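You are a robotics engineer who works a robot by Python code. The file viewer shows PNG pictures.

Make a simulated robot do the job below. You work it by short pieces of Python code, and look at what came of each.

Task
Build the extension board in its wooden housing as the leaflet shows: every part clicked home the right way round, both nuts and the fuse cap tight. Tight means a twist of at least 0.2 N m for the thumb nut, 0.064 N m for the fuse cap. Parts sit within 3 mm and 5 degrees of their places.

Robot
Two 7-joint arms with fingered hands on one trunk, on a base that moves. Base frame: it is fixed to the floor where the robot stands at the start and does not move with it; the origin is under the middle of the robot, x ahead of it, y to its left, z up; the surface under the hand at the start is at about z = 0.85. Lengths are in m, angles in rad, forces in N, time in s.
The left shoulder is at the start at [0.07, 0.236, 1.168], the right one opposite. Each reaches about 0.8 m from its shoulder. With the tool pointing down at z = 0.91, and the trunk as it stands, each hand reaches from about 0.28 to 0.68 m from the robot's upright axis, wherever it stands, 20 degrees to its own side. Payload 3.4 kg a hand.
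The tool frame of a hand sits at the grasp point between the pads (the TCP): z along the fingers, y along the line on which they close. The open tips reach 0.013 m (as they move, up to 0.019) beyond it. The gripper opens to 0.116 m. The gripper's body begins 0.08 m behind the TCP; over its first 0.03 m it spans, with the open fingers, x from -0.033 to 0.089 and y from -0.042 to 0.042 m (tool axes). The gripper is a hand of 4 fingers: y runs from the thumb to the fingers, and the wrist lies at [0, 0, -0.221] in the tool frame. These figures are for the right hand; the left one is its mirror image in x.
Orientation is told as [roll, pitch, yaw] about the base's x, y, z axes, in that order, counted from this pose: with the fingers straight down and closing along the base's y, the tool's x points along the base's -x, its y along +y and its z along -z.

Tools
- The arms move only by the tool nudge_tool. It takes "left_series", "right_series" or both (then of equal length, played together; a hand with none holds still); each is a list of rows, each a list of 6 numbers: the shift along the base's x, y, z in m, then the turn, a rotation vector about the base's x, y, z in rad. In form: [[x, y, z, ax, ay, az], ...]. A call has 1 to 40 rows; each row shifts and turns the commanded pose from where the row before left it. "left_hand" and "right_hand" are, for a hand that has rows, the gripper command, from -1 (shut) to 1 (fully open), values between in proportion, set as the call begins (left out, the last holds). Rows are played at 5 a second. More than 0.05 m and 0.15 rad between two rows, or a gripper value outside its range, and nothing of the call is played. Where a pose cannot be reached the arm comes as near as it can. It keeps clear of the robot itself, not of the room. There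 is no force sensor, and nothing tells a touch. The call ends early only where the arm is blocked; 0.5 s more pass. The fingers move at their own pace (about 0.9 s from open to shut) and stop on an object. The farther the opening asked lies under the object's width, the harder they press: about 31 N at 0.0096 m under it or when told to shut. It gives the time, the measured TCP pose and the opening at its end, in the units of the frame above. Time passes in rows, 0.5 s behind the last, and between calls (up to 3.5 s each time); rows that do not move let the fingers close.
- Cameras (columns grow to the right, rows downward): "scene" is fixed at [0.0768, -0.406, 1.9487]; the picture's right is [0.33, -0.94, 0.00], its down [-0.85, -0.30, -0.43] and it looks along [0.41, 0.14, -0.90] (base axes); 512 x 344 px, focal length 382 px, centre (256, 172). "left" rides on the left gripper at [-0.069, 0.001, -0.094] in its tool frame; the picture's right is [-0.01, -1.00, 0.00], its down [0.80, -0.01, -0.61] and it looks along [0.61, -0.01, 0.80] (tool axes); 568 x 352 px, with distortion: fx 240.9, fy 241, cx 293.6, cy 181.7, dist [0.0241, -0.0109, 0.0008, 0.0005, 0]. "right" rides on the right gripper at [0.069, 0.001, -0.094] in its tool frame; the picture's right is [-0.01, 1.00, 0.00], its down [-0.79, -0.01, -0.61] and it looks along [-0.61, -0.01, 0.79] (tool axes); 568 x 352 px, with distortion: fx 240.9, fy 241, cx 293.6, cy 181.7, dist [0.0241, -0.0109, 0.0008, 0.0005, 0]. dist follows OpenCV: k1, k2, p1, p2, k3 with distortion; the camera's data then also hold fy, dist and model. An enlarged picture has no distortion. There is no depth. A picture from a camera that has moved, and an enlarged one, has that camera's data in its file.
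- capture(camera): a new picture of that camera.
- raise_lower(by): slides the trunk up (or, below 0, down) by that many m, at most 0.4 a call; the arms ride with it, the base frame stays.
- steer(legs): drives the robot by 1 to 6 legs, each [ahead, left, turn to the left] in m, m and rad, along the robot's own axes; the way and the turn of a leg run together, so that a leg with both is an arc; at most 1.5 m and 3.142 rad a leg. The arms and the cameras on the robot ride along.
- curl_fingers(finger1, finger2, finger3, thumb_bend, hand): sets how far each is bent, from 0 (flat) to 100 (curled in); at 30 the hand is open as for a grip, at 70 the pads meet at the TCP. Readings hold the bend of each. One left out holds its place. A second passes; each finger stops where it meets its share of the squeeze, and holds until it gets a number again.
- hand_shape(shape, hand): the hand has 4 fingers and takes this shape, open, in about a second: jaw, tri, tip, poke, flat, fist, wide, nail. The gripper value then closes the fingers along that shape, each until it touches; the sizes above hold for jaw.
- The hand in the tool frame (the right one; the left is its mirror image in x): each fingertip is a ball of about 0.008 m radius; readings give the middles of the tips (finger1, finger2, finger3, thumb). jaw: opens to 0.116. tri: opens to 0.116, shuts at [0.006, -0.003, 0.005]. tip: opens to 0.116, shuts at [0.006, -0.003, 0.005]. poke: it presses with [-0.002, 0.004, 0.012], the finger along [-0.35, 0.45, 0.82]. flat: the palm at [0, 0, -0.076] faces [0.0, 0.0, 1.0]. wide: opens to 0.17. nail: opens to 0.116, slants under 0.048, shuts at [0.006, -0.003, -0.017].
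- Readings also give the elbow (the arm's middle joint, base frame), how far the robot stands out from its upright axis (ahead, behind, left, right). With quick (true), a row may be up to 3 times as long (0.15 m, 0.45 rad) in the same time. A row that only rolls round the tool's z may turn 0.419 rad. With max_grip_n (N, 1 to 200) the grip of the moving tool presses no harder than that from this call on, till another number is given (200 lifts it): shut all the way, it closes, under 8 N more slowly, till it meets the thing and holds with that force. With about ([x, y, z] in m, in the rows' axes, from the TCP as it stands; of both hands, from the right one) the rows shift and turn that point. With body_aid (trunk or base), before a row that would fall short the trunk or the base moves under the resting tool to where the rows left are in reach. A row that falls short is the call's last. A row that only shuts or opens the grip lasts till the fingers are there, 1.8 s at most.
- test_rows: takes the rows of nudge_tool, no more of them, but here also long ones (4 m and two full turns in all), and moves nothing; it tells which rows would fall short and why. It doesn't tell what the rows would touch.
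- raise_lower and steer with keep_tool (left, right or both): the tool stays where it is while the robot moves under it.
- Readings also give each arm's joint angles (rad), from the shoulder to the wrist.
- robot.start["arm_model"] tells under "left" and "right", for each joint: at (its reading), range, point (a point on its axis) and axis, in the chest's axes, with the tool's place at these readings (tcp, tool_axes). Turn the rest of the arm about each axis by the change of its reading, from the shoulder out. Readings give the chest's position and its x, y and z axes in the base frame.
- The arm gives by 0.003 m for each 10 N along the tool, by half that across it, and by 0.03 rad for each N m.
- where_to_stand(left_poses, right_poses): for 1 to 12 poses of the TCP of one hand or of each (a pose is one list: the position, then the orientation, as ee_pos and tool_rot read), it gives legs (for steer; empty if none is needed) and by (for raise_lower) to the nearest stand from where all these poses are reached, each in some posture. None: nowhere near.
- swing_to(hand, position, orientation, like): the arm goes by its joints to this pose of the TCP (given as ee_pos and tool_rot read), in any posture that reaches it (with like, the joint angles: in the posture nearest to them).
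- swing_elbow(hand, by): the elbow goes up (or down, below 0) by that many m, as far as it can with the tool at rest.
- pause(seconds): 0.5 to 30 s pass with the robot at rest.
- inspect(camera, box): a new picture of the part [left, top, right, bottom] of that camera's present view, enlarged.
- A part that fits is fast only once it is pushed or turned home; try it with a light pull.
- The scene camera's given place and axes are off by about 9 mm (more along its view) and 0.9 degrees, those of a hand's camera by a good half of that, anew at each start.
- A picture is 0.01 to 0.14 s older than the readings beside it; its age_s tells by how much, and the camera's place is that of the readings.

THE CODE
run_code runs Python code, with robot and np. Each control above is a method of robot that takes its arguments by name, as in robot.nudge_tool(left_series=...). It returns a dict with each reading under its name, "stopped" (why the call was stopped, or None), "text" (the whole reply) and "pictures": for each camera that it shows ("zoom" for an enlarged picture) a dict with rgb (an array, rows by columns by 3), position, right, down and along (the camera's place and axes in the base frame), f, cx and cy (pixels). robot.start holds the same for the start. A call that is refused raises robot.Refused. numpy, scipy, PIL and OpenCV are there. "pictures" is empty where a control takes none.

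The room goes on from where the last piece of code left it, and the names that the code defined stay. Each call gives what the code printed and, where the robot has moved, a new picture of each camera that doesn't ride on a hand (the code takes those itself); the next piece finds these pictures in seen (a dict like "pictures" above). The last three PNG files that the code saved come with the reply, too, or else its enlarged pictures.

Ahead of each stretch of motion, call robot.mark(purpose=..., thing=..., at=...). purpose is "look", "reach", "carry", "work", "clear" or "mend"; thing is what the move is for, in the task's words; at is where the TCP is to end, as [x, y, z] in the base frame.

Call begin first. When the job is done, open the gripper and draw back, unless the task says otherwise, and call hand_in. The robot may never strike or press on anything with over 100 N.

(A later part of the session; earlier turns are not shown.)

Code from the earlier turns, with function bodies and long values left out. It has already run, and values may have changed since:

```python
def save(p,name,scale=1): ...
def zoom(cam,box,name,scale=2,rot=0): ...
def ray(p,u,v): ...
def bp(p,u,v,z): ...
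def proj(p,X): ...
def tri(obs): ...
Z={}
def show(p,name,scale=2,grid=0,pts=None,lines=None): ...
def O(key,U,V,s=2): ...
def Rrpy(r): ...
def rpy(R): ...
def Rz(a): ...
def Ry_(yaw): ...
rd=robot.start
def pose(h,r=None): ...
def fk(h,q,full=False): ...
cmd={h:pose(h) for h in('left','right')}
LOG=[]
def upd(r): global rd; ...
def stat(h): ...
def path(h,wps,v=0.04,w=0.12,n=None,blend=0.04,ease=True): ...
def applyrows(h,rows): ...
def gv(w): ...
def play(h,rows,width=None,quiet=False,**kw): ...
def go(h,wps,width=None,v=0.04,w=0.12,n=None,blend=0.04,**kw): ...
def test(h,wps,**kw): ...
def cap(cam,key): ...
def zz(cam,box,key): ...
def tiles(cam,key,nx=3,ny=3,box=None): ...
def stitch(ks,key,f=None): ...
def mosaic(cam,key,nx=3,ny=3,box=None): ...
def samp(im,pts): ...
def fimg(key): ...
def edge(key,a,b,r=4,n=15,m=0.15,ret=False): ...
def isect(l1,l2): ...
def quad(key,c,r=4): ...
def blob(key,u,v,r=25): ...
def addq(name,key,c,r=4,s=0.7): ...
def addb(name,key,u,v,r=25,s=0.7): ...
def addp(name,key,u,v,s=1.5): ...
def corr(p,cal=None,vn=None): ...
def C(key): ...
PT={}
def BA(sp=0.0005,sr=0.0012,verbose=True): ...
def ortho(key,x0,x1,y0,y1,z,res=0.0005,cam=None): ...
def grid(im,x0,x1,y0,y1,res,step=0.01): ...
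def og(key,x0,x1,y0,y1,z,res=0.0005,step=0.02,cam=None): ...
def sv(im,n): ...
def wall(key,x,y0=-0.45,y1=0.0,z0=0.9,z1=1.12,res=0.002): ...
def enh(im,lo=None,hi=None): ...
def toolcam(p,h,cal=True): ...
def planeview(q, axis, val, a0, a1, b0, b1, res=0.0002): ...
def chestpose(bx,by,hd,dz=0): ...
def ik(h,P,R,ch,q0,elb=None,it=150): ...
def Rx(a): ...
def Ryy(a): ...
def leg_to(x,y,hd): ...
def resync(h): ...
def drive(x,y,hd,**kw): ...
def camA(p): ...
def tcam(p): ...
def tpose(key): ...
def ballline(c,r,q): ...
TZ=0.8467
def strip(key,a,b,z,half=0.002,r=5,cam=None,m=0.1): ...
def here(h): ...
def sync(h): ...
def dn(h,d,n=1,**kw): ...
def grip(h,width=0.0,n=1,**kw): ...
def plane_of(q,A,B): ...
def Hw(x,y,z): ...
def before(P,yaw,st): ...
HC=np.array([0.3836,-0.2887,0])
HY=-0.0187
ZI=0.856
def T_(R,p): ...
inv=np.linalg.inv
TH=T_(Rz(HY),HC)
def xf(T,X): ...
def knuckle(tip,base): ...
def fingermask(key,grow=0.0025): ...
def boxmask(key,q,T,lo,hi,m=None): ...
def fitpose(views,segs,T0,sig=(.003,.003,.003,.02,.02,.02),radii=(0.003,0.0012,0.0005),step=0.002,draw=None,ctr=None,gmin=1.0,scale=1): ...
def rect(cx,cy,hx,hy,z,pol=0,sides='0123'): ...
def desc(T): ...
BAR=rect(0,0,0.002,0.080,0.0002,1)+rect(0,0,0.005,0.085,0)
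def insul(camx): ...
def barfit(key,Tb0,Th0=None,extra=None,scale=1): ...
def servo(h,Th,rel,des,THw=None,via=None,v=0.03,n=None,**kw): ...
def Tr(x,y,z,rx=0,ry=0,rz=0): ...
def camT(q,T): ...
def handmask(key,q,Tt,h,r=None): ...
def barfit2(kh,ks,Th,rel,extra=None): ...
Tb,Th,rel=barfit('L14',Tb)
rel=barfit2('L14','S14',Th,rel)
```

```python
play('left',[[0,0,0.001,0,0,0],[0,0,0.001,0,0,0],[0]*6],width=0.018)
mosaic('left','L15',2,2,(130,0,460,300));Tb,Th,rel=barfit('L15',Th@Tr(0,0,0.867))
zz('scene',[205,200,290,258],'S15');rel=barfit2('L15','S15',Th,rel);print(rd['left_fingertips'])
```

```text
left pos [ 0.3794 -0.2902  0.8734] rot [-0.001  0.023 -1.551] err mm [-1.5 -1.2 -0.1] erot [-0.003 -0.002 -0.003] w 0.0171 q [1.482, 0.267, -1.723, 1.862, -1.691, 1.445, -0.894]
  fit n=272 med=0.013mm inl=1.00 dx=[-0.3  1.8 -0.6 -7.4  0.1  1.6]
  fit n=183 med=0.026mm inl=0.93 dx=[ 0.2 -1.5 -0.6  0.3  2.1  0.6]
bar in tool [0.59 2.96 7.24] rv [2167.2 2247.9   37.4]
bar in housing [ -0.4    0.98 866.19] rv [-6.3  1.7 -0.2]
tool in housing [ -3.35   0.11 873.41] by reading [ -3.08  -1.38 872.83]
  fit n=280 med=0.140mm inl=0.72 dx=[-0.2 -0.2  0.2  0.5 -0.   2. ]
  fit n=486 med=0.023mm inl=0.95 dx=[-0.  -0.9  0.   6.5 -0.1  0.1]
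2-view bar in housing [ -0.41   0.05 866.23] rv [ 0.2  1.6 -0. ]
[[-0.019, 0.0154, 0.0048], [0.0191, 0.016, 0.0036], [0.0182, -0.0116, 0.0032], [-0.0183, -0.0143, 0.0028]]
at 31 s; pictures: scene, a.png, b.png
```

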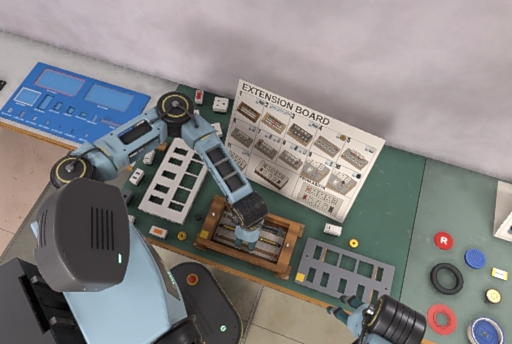

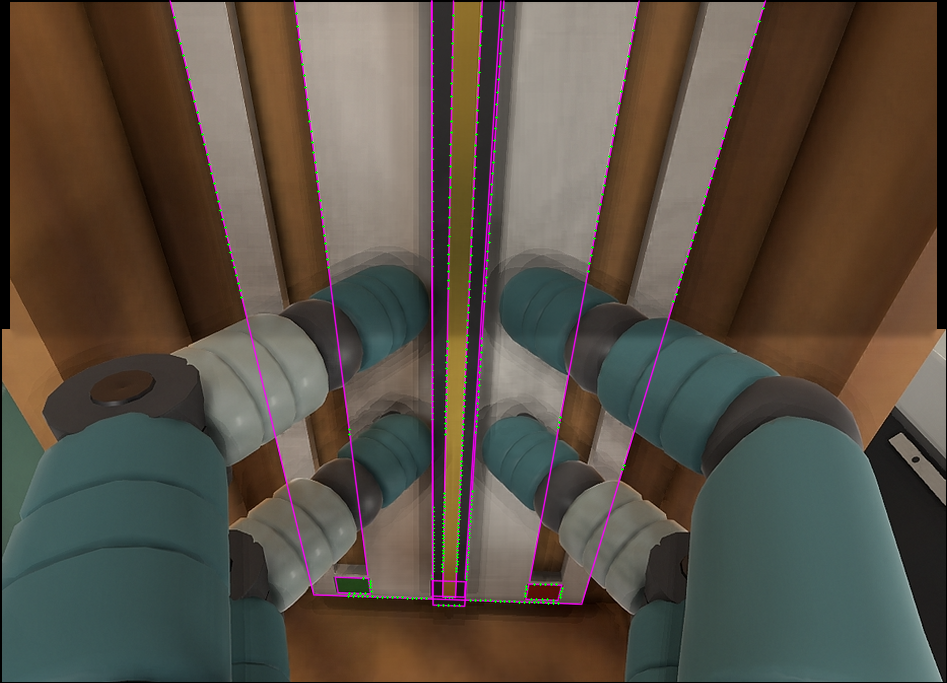

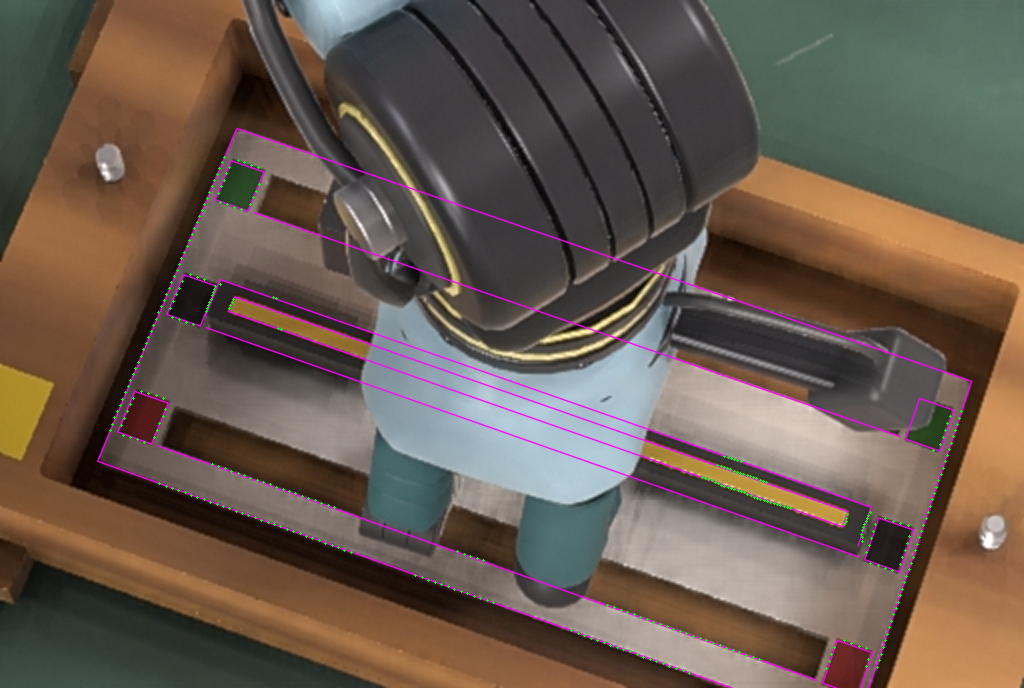

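```python
def Rh(yaw): return Rz(HY)@Ry_(yaw)
robot.mark(purpose='work',thing='press black bar home',at=list(Hw(0,0,0.872)))
sync('left')
go('left',[(Hw(-0.0015,0,0.888),Rh(-np.pi/2))],n=2)
go('left',[(Hw(0,0,0.887),None)],n=2,width=0.0)
go('left',[(Hw(0,0,0.870),None)],n=4)
print(rd['left_fingertips'])
mosaic('left','L16',2,2,(130,0,460,300));Tt=T_(*tpose('L16')[::-1]);Tb,Th,rel=barfit('L16',inv(Tt)@TH@Tr(0,0,0.865))
zz('scene',[205,200,290,258],'S16');rel=barfit2('L16','S16',Th,rel)
```

```text
left pos [ 0.3811 -0.2875  0.8895] rot [ 0.     0.001 -1.587] err mm [-1.   1.2  1.5] erot [ 0.001 -0.     0.002] w 0.0178 q [1.506, 0.297, -1.698, 1.904, -1.681, 1.452, -0.918]
left pos [ 0.3835 -0.2876  0.8874] rot [ 0.     0.001 -1.587] err mm [-0.1  1.1  0.4] erot [ 0.001 -0.     0.002] w 0.0003 q [1.504, 0.3, -1.7, 1.901, -1.681, 1.45, -0.923]
left pos [ 0.3824 -0.2872  0.8825] rot [ 0.002  0.001 -1.58 ] err mm [-1.2  1.5 12.5] erot [ 0.001 -0.002  0.009] w 0.0003 q [1.492, 0.295, -1.71, 1.885, -1.693, 1.44, -0.927]
[[-0.0186, 0.005, 0.0035], [0.0193, 0.0058, 0.0038], [0.0188, -0.0034, 0.0042], [-0.0178, -0.0046, 0.0032]]
  fit n=140 med=0.026mm inl=0.99 dx=[ 0.9  0.2 -0.3  5.2 -0.1  2.3]
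  fit n=147 med=0.024mm inl=1.00 dx=[ 0.8  0.3 -0.2  0.9  1.   0.7]
bar in tool [-2.6   0.44 17.06] rv [-2210.9 -2225.5     2.3]
bar in housing [  0.03  -0.13 864.88] rv [ 4.3 -1.1  1.6]
tool in housing [ -0.49   2.46 881.93] by reading [  0.35   2.79 881.77]
  fit n=335 med=0.128mm inl=0.77 dx=[-0.2 -0.2  0.2  0.5 -0.   1.9]
  fit n=355 med=0.038mm inl=0.90 dx=[-0.   0.3  0.1 -3.8 -0.1 -0.3]
2-view bar in housing [  0.01   0.18 864.97] rv [ 0.5 -1.1  1.3]
at 35 s; pictures: scene, a.png, b.png
```

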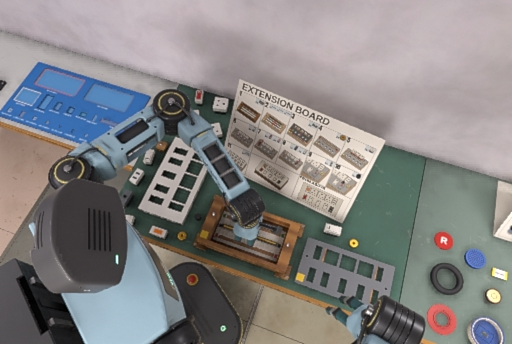

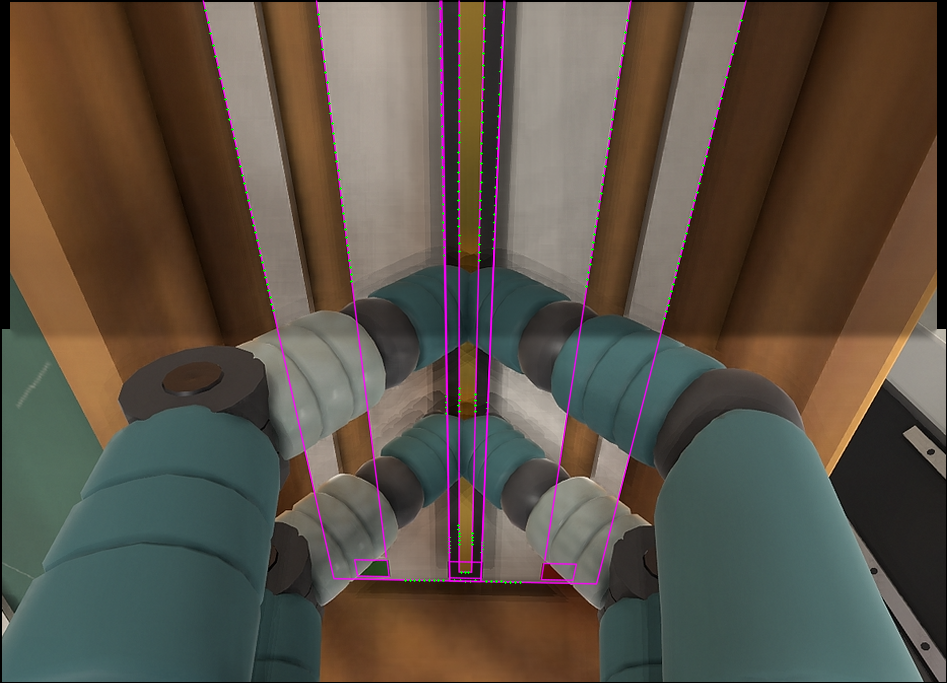

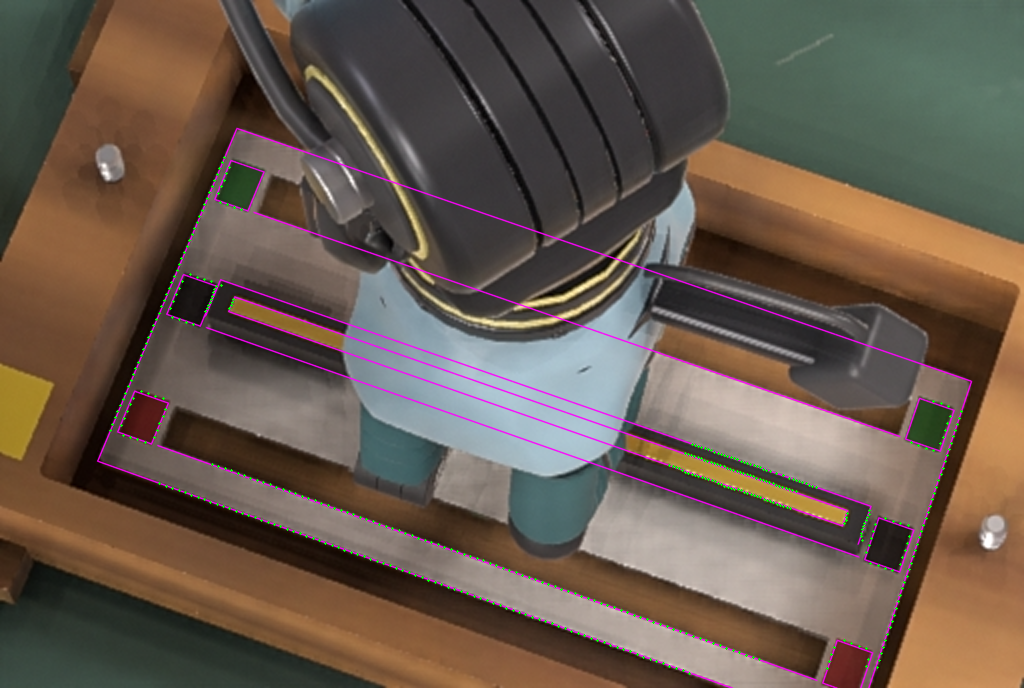

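```python
robot.mark(purpose='work',thing='light pull on the black bar',at=list(Hw(0,0,0.878)))
go('left',[(Hw(0,0,0.886),None)],n=2)
go('left',[(Hw(0.0005,0,0.886),None),(Hw(0.0005,0,0.8745),None)],n=4,width=0.020)
grip('left',0.0,max_grip_n=10);print(rd['left_fingertips'])
dn('left',[0,0,0.005],2);print(rd['left_fingertips'])
mosaic('left','L17',2,2,(130,0,460,300));Tt=T_(*tpose('L17')[::-1]);Tb,Th,rel=barfit('L17',inv(Tt)@TH@Tr(0,0,0.8655))
zz('scene',[205,200,290,258],'S17');rel=barfit2('L17','S17',Th,rel)
```

```text
left pos [ 0.3844 -0.2859  0.8865] rot [ 0.    -0.001 -1.585] err mm [0.8 2.8 0.5] erot [-0.001  0.     0.004] w 0.0003 q [1.503, 0.304, -1.702, 1.902, -1.684, 1.449, -0.925]
left pos [ 0.3852 -0.2871  0.8749] rot [ 0.     0.001 -1.585] err mm [1.1 1.6 0.4] erot [ 0.001 -0.     0.004] w 0.0194 q [1.485, 0.302, -1.719, 1.892, -1.705, 1.431, -0.929]
left pos [ 0.3833 -0.2869  0.8756] rot [ 0.     0.001 -1.585] err mm [-0.8  1.8  1.1] erot [ 0.001 -0.     0.004] w 0.0063 q [1.485, 0.3, -1.719, 1.892, -1.705, 1.431, -0.929]
[[-0.0178, 0.0095, 0.004], [0.0189, 0.0092, 0.0053], [0.0196, -0.0123, 0.0059], [-0.0179, -0.0119, 0.0047]]
left pos [ 0.3838 -0.288   0.8804] rot [ 0.    -0.001 -1.585] err mm [-0.3  0.7  0.9] erot [-0.001  0.     0.004] w 0.0048 q [1.491, 0.304, -1.712, 1.899, -1.698, 1.438, -0.927]
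[[-0.0184, 0.0052, 0.0029], [0.0193, 0.0053, 0.0025], [0.0195, -0.0066, 0.0029], [-0.0183, -0.0083, 0.0033]]
  fit n=102 med=0.138mm inl=0.65 dx=[ -0.    1.   -2.3   4.1  -0.2 -22.9]
  fit n=184 med=0.023mm inl=0.98 dx=[ 1.7 -0.2 -0.8 -0.4  2.2  1.6]
bar in tool [-2.23 -2.47 15.52] rv [-2187.  -2251.5     2.8]
bar in housing [ -1.74   1.15 864.01] rv [  4.5  -2.3 -24.6]
tool in housing [  0.67   3.38 879.54] by reading [  2.41   3.21 878.76]
  fit n=322 med=0.133mm inl=0.78 dx=[ 0.4 -0.2  0.2  0.5 -0.   2.1]
  fit n=282 med=0.212mm inl=0.49 dx=[ -0.1  -0.9   2.2 -18.9  -0.4  -2. ]
2-view bar in housing [ -1.88   0.27 866.19] rv [-14.5  -2.5 -26.6]
at 39 s; pictures: scene, a.png, b.png
```

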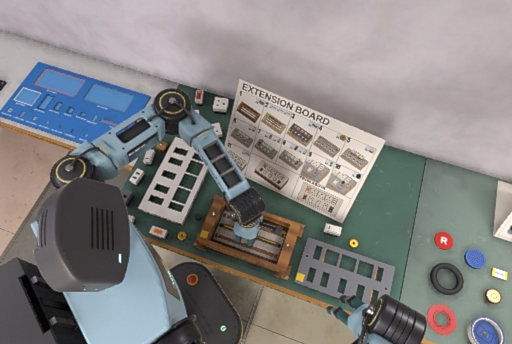

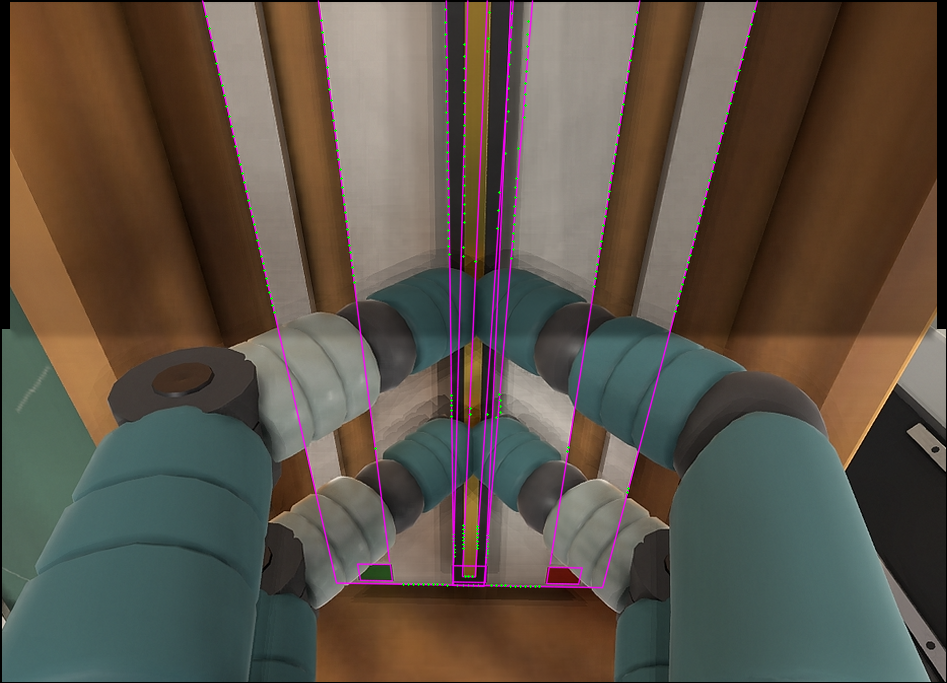

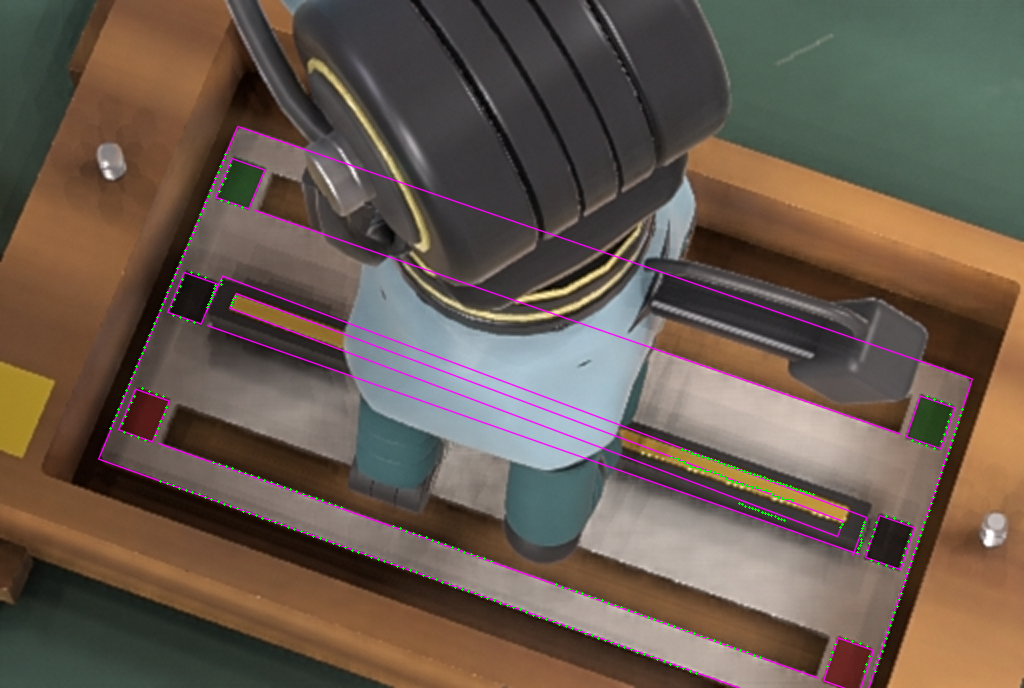

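```python
Tb,Th,rel=barfit('L17',Th@Tr(0,0,0.865),Th);rel=barfit2('L17','S17',Th,rel)
HC=HC+[0.0005,0,0];TH=T_(Rz(HY),HC)
zz('left',[270,190,330,260],'t');show(Z['t'],'c.png',1.5)
```

```text
fit n=155 med=0.022mm inl=1.00 dx=[-0.   1.  -0.4 -1.9 -0.2  2.2]
  fit n=153 med=0.024mm inl=1.00 dx=[-0.   0.  -0.   0.  -1.3 -0.2]
bar in tool [-2.42 -0.76 14.9 ] rv [2218.8 2223.8    6.5]
bar in housing [ -0.     0.96 864.64] rv [-1.9  1.   2.4]
tool in housing [  0.72   3.37 879.55] by reading [  2.41   3.21 878.76]
  fit n=322 med=0.133mm inl=0.78 dx=[ 0.4 -0.2  0.2  0.5 -0.   2.1]
  fit n=370 med=0.030mm inl=0.93 dx=[-0.  -0.7  0.4  1.2 -0.2 -0.2]
2-view bar in housing [ -0.01   0.27 865.02] rv [-0.7  0.8  2.2]
at 39 s; pictures: a.png, b.png, c.png
```

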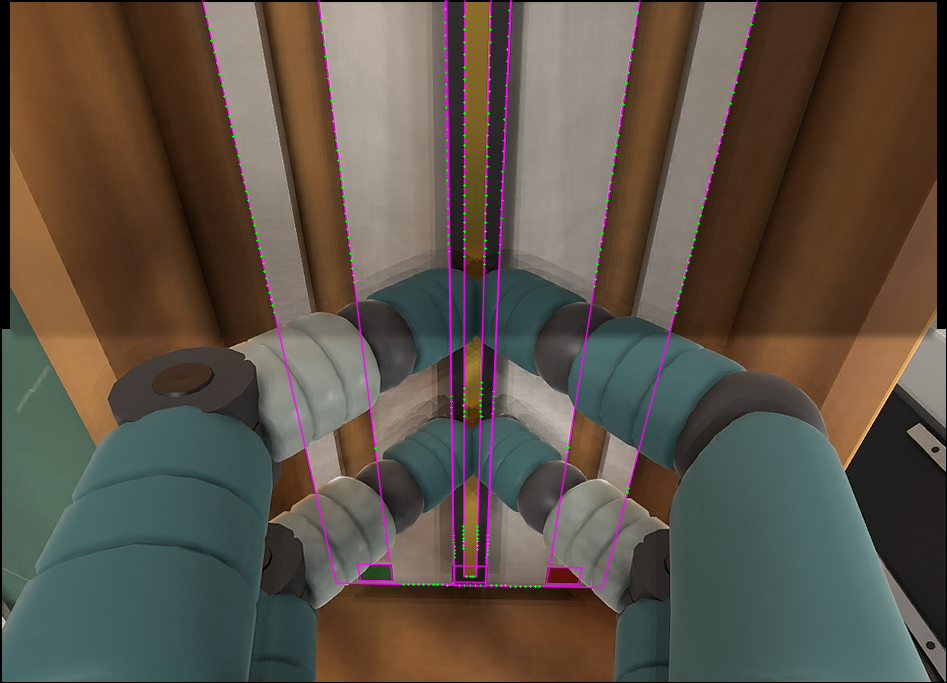

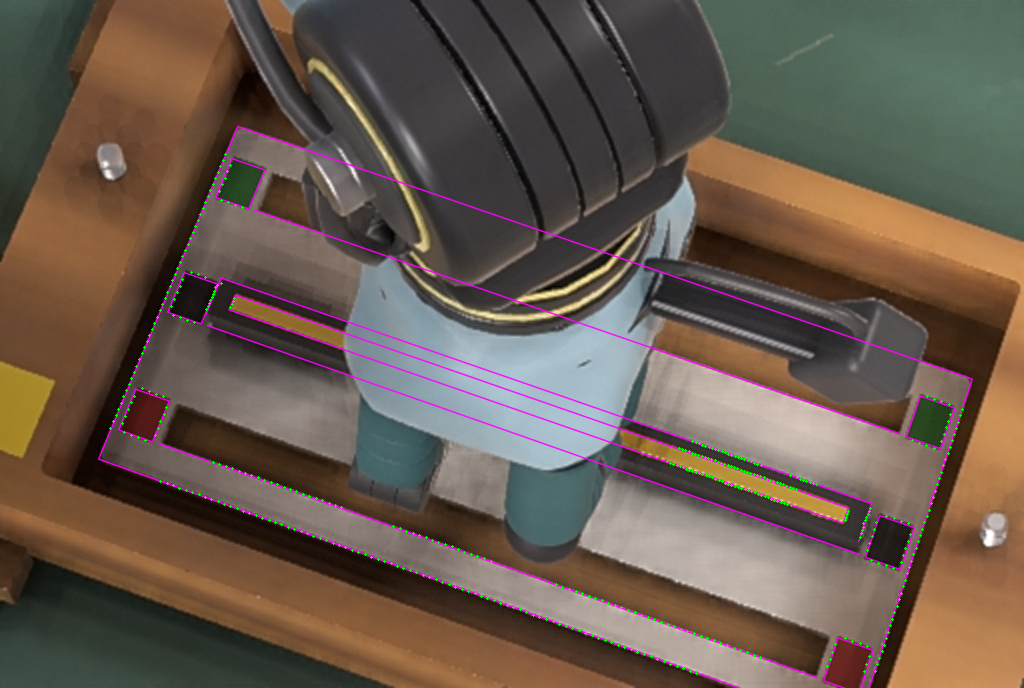

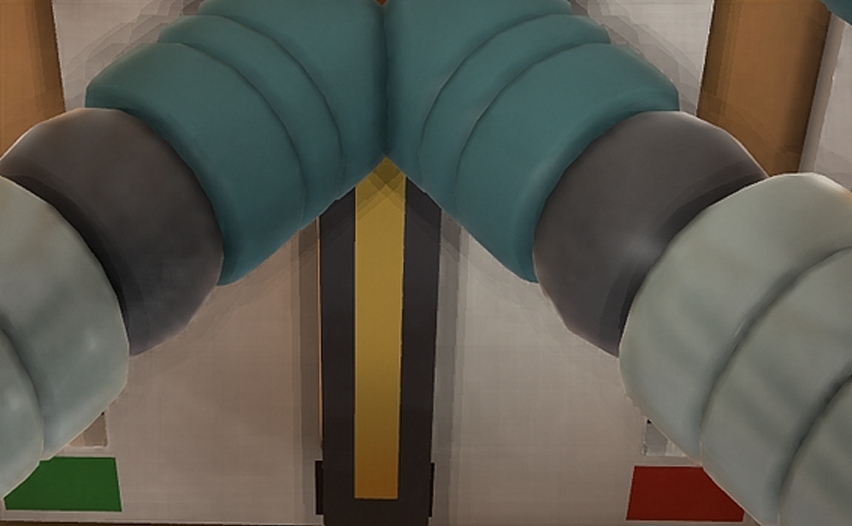

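```python
print('foot',bp(C('mL1'),1372,364,TZ+0.002),bp(C('mL3'),1548,841,TZ+0.002),'prop',bp(C('mL1'),1367,483,TZ+0.002),bp(C('mL3'),1499,797,TZ+0.002))
print('wall',[bp(C('mL3'),u,v,TZ) for u,v in[(1395,290),(1640,603)]])
q=tcam(Z['mL10']);print('knuckle',bp({**q},447,492,0)[:1]*0)
for key,pts in dict(mL10=[(447,492),(350,520)],mL4=[(363,507),(258,545)],mL0=[(263,533),(146,573)]).items():
    q=tcam(Z[key])
    for u,v in pts:
        o,d=ray(q,u,v);print(key,Z[key]['rd']['left_width'],o+d*(-0.028-o[0])/d[0])
PHI=0.61
Rg=Rz(-0.02)@Rx(-PHI)@Ry_(-np.pi/2)
def tcp_for(tipw,R,tipt): return np.array(tipw)-R@np.array(tipt)
W3=tcp_for([0.8165,-0.160,0.885],Rg,[0.019,0.066,0.005]);print(W3)
sync('left')
wps=[(Hw(0,0.005,0.95),None),([0.50,-0.10,1.0],None),([0.64,0.0,1.0],Rx(-0.35)@Ry_(-np.pi/2)),([0.742,-0.03,0.97],Rg),([0.746,-0.15,0.925],None),(W3,None)]
test('left',wps,blend=0.06)
for p_,R_ in[(wps[3][0],Rg),(W3,Rg)]:
    q,e,pts=ik('left',p_,R_,(np.array(rd['chest position']),Rz(-0.621)),rd['left_joint angles']);print(q,e,pts[3],pts[5])
```

```text
foot [ 0.7642 -0.1537  0.8487] [ 0.697  -0.5758  0.8487] prop [ 0.7412 -0.2352  0.8487] [ 0.7008 -0.4882  0.8487]
wall [array([ 0.831 , -0.0974,  0.8467]), array([ 0.8267, -0.3583,  0.8467])]
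knuckle [-0.]
mL10 0.0071 [-0.028   0.0409 -0.0318]
mL10 0.0071 [-0.028   0.0479 -0.0366]
mL4 0.0317 [-0.028   0.0478 -0.0345]
mL4 0.0317 [-0.028   0.054  -0.0406]
mL0 0.1159 [-0.028   0.0548 -0.0388]
mL0 0.1159 [-0.028   0.061  -0.0446]
[ 0.7503 -0.1714  0.9   ]
every row is in reach
left fingertips at the last pose, as now bent (base frame): [[0.753, -0.19, 0.909], [0.754, -0.159, 0.887], [0.742, -0.159, 0.887], [0.74, -0.189, 0.908]]
[ 0.7396  1.4368 -0.7131  1.5554 -1.1768  1.2337 -2.5464] 6.380136453559024e-07 [0.4929 0.2688 1.1446] [0.7445 0.0969 1.1515]
[ 1.0701  1.0343 -1.1345  1.3624 -1.3837  1.0667 -2.3837] 1.3577751630881106e-06 [0.5429 0.1755 1.1038] [ 0.7528 -0.0445  1.0815]
at 39 s; pictures: scene
```

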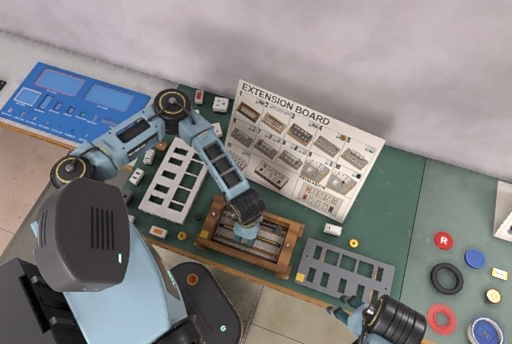

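```python
robot.mark(purpose='reach',thing='green bar',at=list(W3))
rows=path('left',wps,blend=0.06)
print(np.round(rows[:3],3))
rows[0][2]+=0.012;rows[2][2]-=0.012
play('left',rows,width=0.116);print(rd['left_elbow'],rd['chest position'])
mosaic('left','mL18');show(C('mL18'),'a.png',1,pts=list(PT.values()))
```

```text
[[-0.     0.001  0.013  0.     0.     0.   ]
 [-0.     0.001  0.03   0.     0.     0.   ]
 [ 0.007  0.013  0.027  0.     0.     0.   ]]
left pos [ 0.749  -0.1745  0.9009] rot [-0.005 -0.607 -1.589] err mm [-1.3 -3.1  0.9] erot [ 0.003  0.004 -0.001] w 0.1161 q [1.419, 1.068, -1.628, 1.381, -1.15, 0.916, -2.423]
[0.5517, 0.1769, 1.1477] [0.1022, -0.0708, 1.1713]
at 45 s; pictures: scene, a.png
```

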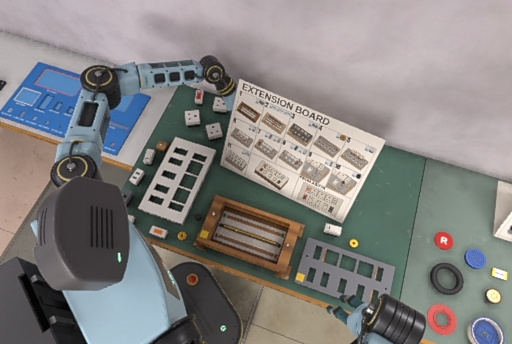

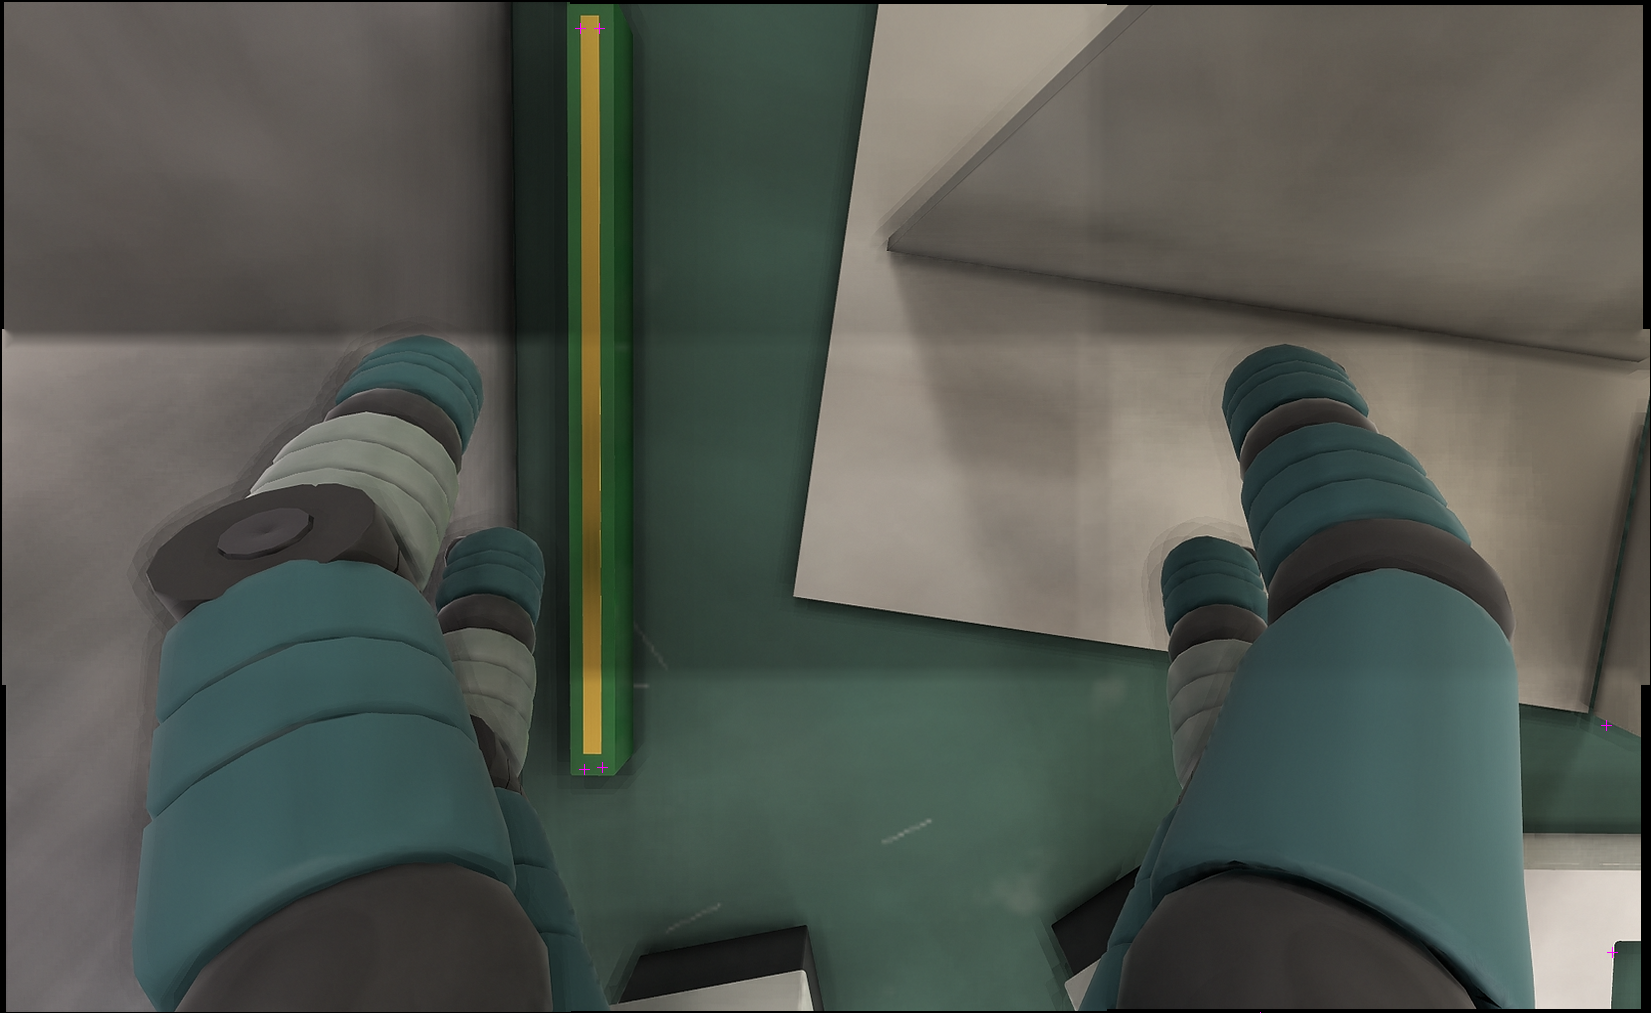

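```python
addq('gstrip','mL18',[(584,754),(581,16),(599,16),(601,754)],3)
addp('footc','mL18',793,597,1);addp('footc','mL1',1372,364,1)
addp('leafBL','mL18',1596,715,4)
BA()
q=C('mL18');Pn,Rn=tpose('mL18');print(Pn,rpy(Rn),pose('left')[0])
print('wall',[bp(q,*p,TZ) for p in edge('mL18',(512,10),(519,520),4)])
print('strip',[PT[f'gstrip.{i}'] for i in range(4)],PT['footc'])
print('tips',[Pn+Rn@np.array(t) for t in rd['left_fingertips']])
show(zz('left',[255,150,345,230],'t'),'a.png',1.5)
```

```text
scene [ 6.7 -7.2  6.5  3.4  3.9  8.5] +- [2.8 2.6 2.4 2.1 2.4 1.9]
left [  1.   -0.1   3.2   1.1 -10.8  -3.9] +- [0.6 1.  1.6 1.4 1.4 1.7]
right [ 1.3  4.7 -1.4 -0.7  0.1 -4.1] +- [1.1 1.6 1.6 3.  2.3 2. ]
mL0 54 med 0.57 [ 0.1  0.4 -0.4  1.  -0.  -1. ] [('cb4.3', 3.8)]
mL1 56 med 0.33 [-0.1 -0.3 -0.1 -0.5  0.3 -0.2] []
mL10 18 med 0.47 [-0.2 -0.2 -0.3 -0.7  0.3  0.6] [('sC2', 21.4), ('cs4.3', 3.8), ('cs3.0', 5.7)]
mL18 6 med 0.16 [0.1 0.2 0.3 0.1 0.1 0.6] []
mL3 42 med 0.67 [ 0.1 -0.1  0.4 -0.3 -0.3 -0.1] []
mR0 50 med 0.24 [ 0.1  0.2  0.2  0.3 -0.2  0.1] [('cb3.3', 7.1)]
mR2 44 med 0.12 [-0.1 -0.1 -0.1 -0.3  0.3  0. ] [('pb1.0', 11.1), ('pb1.3', 10.7)]
mS1 100 med 0.26 [0. 0. 0. 0. 0. 0.] [('cb2.0', 11.3), ('cb2.1', 4.0), ('cb4.3', 3.7)]
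mS2 25 med 0.29 [0. 0. 0. 0. 0. 0.] []
[ 0.7499 -0.174   0.8999] [-0.0036 -0.6071 -1.5895] [ 0.749  -0.1745  0.9009]
wall [array([ 0.8281, -0.2919,  0.8467]), array([ 0.8303, -0.1723,  0.8467])]
strip [array([ 0.8105, -0.1204,  0.8614]), array([ 0.8066, -0.2805,  0.8616]), array([ 0.8026, -0.2805,  0.8616]), array([ 0.8064, -0.1203,  0.8614])] [ 0.7638 -0.1536  0.8515]
tips [array([ 0.8152, -0.1937,  0.9057]), array([ 0.8159, -0.1624,  0.8846]), array([ 0.6841, -0.1604,  0.8862]), array([ 0.6825, -0.1904,  0.9065])]
at 45 s; pictures: a.png
```

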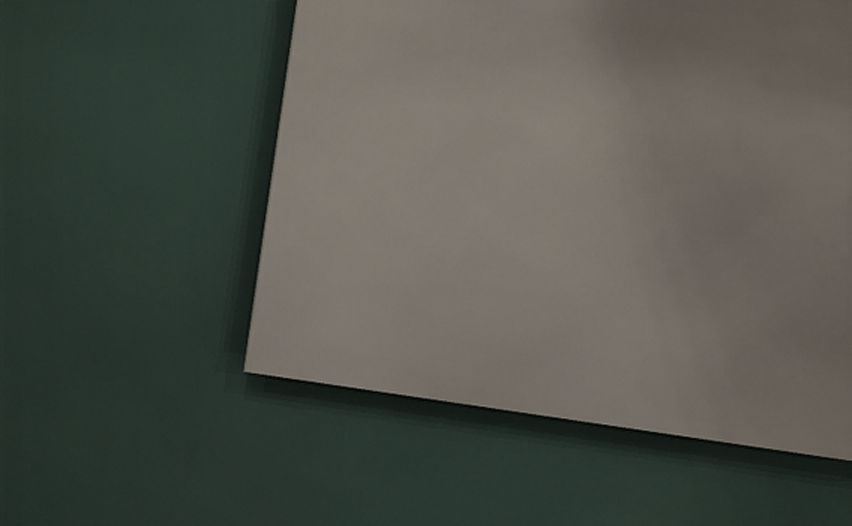

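```python
TZ=0.848
robot.mark(purpose='work',thing='draw the green bar off the wall',at=[0.722,-0.174,0.877])
cmd['left']=(Pn,Rn)
play('left',[[0.002,0,-0.005,0,0,0],[0.0015,0,-0.007,0,0,0],[0,0,-0.006,0,0,0],[0,0,-0.0045,0,0,0]])
zz('left',[120,0,330,290],'L19');show(Z['L19'],'a.png',2);Pn,Rn=tpose('L19');print('tips',[Pn+Rn@np.array(t) for t in rd['left_fingertips']],rd['left_fingertips'])
```

```text
left pos [ 0.7526 -0.1734  0.878 ] rot [-0.005 -0.607 -1.589] err mm [-0.8  0.6  0.6] erot [ 0.     0.001 -0.   ] w 0.1161 q [1.367, 1.044, -1.625, 1.332, -1.133, 0.885, -2.473]
tips [array([ 0.8196, -0.1921,  0.8831]), array([ 0.8203, -0.1608,  0.8619]), array([ 0.6886, -0.1586,  0.8638]), array([ 0.687 , -0.1886,  0.8841])] [[-0.0185, 0.0657, 0.0055], [0.0193, 0.0658, 0.005], [0.018, -0.066, 0.0044], [-0.0183, -0.067, 0.0049]]
at 46 s; pictures: scene, a.png
```

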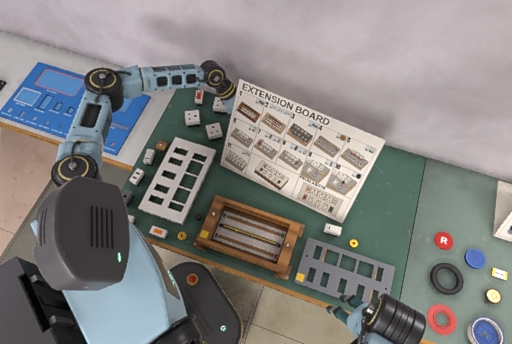

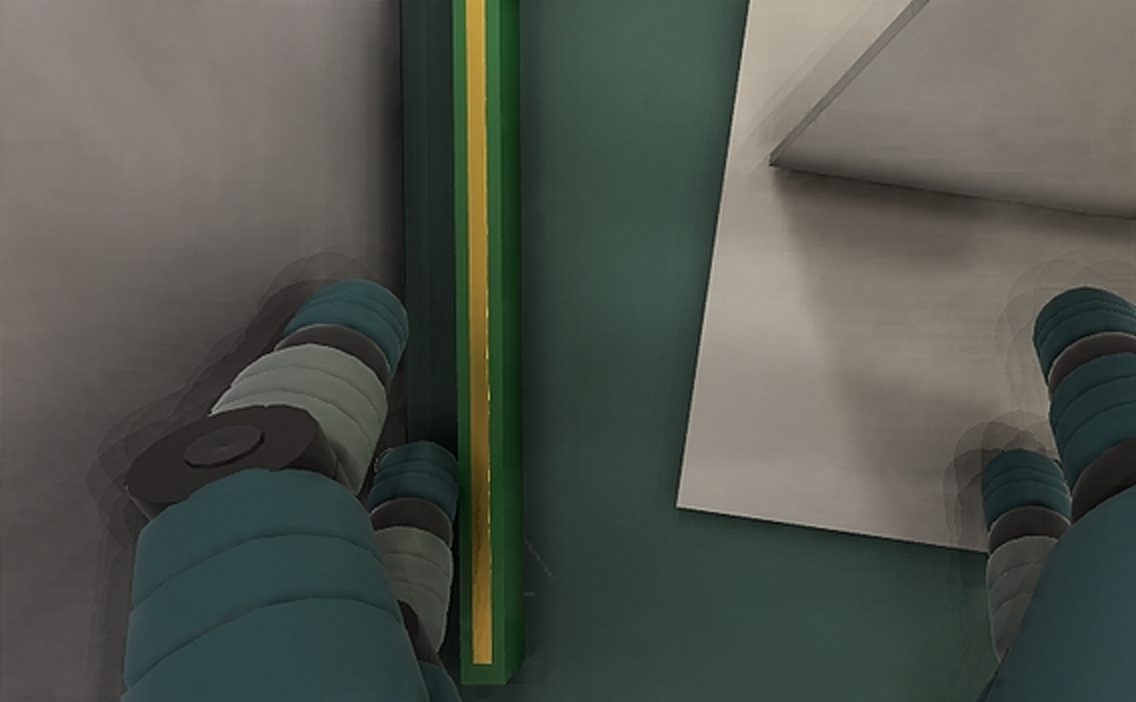

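```python
play('left',[[-0.003,0,-0.0012,0,0,0],[-0.006,0,0,0,0,0],[-0.007,0,0,0,0,0],[-0.007,0,0,0,0,0],[-0.006,0,0,0,0,0],[-0.003,0,0,0,0,0]])
zz('left',[120,0,330,290],'L20');show(Z['L20'],'a.png',2);Pn,Rn=tpose('L20');print('tips',[Pn+Rn@np.array(t) for t in rd['left_fingertips']],rd['left_fingertips'])
```

```text
left pos [ 0.7204 -0.1727  0.8775] rot [-0.003 -0.607 -1.589] err mm [-1.   1.3  1.3] erot [ 0.    -0.001  0.001] w 0.1161 q [1.424, 1.121, -1.714, 1.513, -1.18, 0.812, -2.367]
tips [array([ 0.7873, -0.1908,  0.882 ]), array([ 0.788 , -0.1595,  0.8609]), array([ 0.6562, -0.1574,  0.8624]), array([ 0.6546, -0.1875,  0.8827])] [[-0.0185, 0.0657, 0.0055], [0.0193, 0.0658, 0.005], [0.018, -0.066, 0.0044], [-0.0183, -0.067, 0.0049]]
at 47 s; pictures: scene, a.png
```

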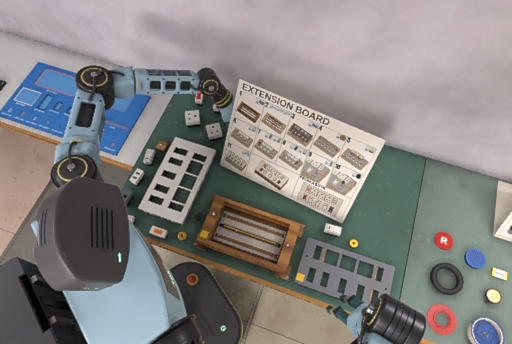

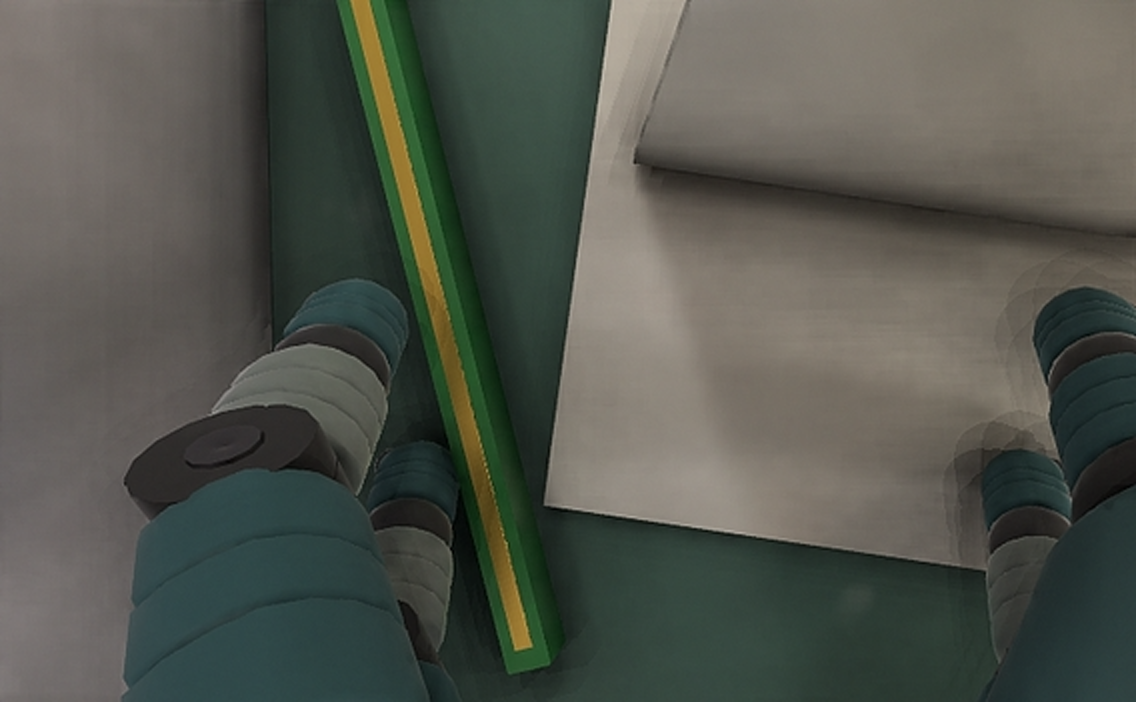

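```python
q=C('L20');a=bp(q,523/2,649/2,0.8613);b=bp(q,362/2,0,0.8613);d=(a-b)/np.linalg.norm(a-b);beta=np.arctan2(-d[0],d[1]);cg=a-0.08*d;print(a,b,beta,cg)
def wallx(y): return 0.8329+0.0185*y
def handpts(P,R,w,h='left'):
    out=[]
    for sx in(1,-1):
        for sy in(1,-1):
            t=np.array([sx*0.019,sy*(w/2+0.008),0.005]);k=knuckle(t,np.array([sx*0.019,sy*0.029,-0.08]));out+=[(P+R@t,0.009),(P+R@k,0.0105)]
    return out
for off in(0.030,0.036):
    pin=cg+off*d;pin[2]=0.8605
    R=Rz(beta)@Rx(-PHI)@Ry_(-np.pi/2);P=tcp_for(pin,R,[0.019,0,0.005])
    print(off,pin,P,'wall clr',[round(min(wallx(p[1])-p[0]-r for p,r in handpts(P,R,w)),4) for w in(0.024,0.02,0.008)],'wrist',P+R@[0,0,-0.221],'nail',P+R@[0.019,-0.018,0.017])
```

```text
[ 0.7663 -0.1225  0.8613] [ 0.7972 -0.264   0.8613] 0.21527657816997997 [ 0.7834 -0.2006  0.8613]
0.03 [ 0.777  -0.1713  0.8605] [ 0.7797 -0.1837  0.8755] wall clr [np.float64(-0.0024), np.float64(-0.0011), np.float64(0.003)] wrist [ 0.7526 -0.0601  1.0566] nail [ 0.7608 -0.1819  0.8507]
0.036 [ 0.7757 -0.1655  0.8605] [ 0.7784 -0.1779  0.8755] wall clr [np.float64(-0.001), np.float64(0.0003), np.float64(0.0044)] wrist [ 0.7513 -0.0542  1.0566] nail [ 0.7596 -0.176   0.8507]
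at 47 s; pictures: none, as the robot has not moved
```

```python
pin=cg+0.034*d;pin[2]=0.8608
Rgp=Rz(beta)@Rx(-PHI)@Ry_(-np.pi/2);Pg=tcp_for(pin,Rgp,[0.019,0,0.005])
robot.mark(purpose='reach',thing='green bar',at=list(Pg))
cmd['left']=(Pn,Rn)
play('left',[[0.002,0,0.008,0,0,0],[0.003,0,0.012,0,0,0]])
upd(robot.curl_fingers(finger1=70,finger2=62,finger3=62,thumb_bend=70,hand='left'));print(rd['left_fingertips'],rd['left_width'])
go('left',[(Pg+[0,0,0.018],Rgp)],v=0.02,w=0.08)
mosaic('left','L21',2,2,(130,0,460,330));Tt=T_(*tpose('L21')[::-1])
Tg=T_(Rz(beta),cg);dr={}
Tb=fitpose([('L21',tcam(Z['L21']),fingermask('L21'))],BAR,inv(Tt)@Tg,sig=(.003,.003,.001,.005,.003,.03),radii=(0.0018,0.001,0.0004),draw=dr);sv(dr['L21'],'a.png')
print(desc(Tt@Tb),'lower pinch in bar frame',xf(inv(Tb),[[0.019,0,0.005]]+rd['left_fingertips']))
```

```text
left pos [ 0.7259 -0.1724  0.8983] rot [-0.005 -0.607 -1.587] err mm [-1.1 -1.3  2.2] erot [0.001 0.002 0.002] w 0.1161 q [1.456, 1.127, -1.693, 1.513, -1.178, 0.862, -2.351]
[[-0.0188, 0.0452, 0.0101], [0.0186, 0.0448, 0.0096], [0.0189, -0.044, 0.0099], [-0.0178, -0.0247, 0.0098]] 0.0548
left pos [ 0.7755 -0.1808  0.8941] rot [-0.004 -0.612 -1.36 ] err mm [-3.3 -1.   0.3] erot [-0.003  0.003 -0.007] w 0.008 q [1.459, 1.038, -1.705, 1.368, -1.251, 0.789, -2.147]
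  fit n=296 med=0.017mm inl=1.00 dx=[ 0.  -0.3  0.2  1.4 -0.2  5.9]
[ 783.44 -200.96  861.48] rv [  1.4  -0.  221.2] lower pinch in bar frame [[-0.0016  0.0343  0.0158]
 [ 0.0125  0.0002  0.0335]
 [ 0.0328  0.0307  0.0117]
 [-0.0295  0.0324  0.013 ]
 [-0.0118  0.004   0.0374]]
at 51 s; pictures: scene, a.png
```

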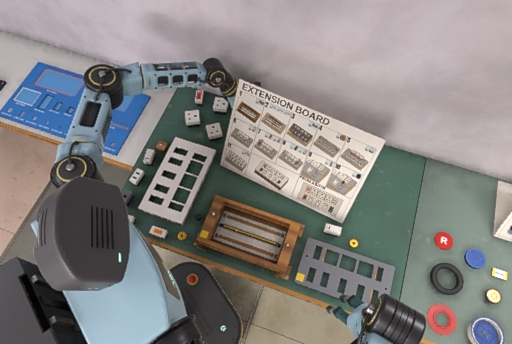

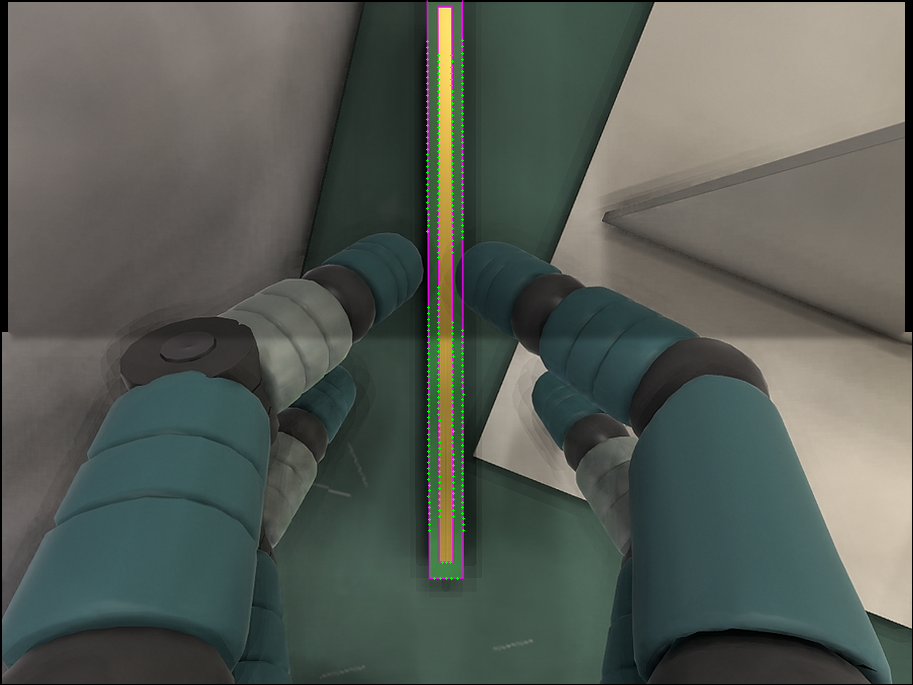

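```python
print(rd['left_fingertips'],rd['left_bend'],rd['left_shape']);print(LOG[-2]['left_fingertips'],LOG[-2]['left_bend'])
Pn,Rn=tpose('L21')
bases=np.array([[-0.019,0.029,-0.08],[0.019,0.029,-0.08],[0.019,-0.029,-0.08],[-0.019,-0.029,-0.08]])
for b,t in zip(bases,rd['left_fingertips']):
    k=Pn+Rn@knuckle(np.array(t),b);print(k,wallx(k[1])-k[0]-0.0105)
```

```text
[[-0.0189, 0.0145, 0.01], [0.0187, 0.0344, 0.0101], [0.0188, -0.0279, 0.0087], [-0.0183, -0.0099, 0.0048]] [64.0, 51.0, 54.0, 70.0] fingers
[[-0.0188, 0.0452, 0.0101], [0.0186, 0.0448, 0.0096], [0.0189, -0.044, 0.0099], [-0.0178, -0.0247, 0.0098]] [44.0, 44.0, 44.0, 66.0]
[ 0.8087 -0.1706  0.9295] 0.01057156387397313
[ 0.8136 -0.1364  0.9099] 0.0062782047228240965
[ 0.7267 -0.155   0.9098] 0.0928097258929524
[ 0.7405 -0.1845  0.9298] 0.07846842792252857
at 51 s; pictures: none, as the robot has not moved
```

```python
zz('left',[150,60,440,300],'t');show(Z['t'],'a.png',2)
print(robot.test_rows(left_series=[[0,0,0,0,0,0]])['text'],tpose('t')[0])
```

```text
every row is in reach
left fingertips at the last pose, as now bent (base frame): [[0.795, -0.199, 0.898], [0.808, -0.165, 0.875], [0.747, -0.177, 0.876], [0.772, -0.201, 0.901]] [ 0.777  -0.1803  0.8923]
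at 51 s; pictures: scene, a.png
```

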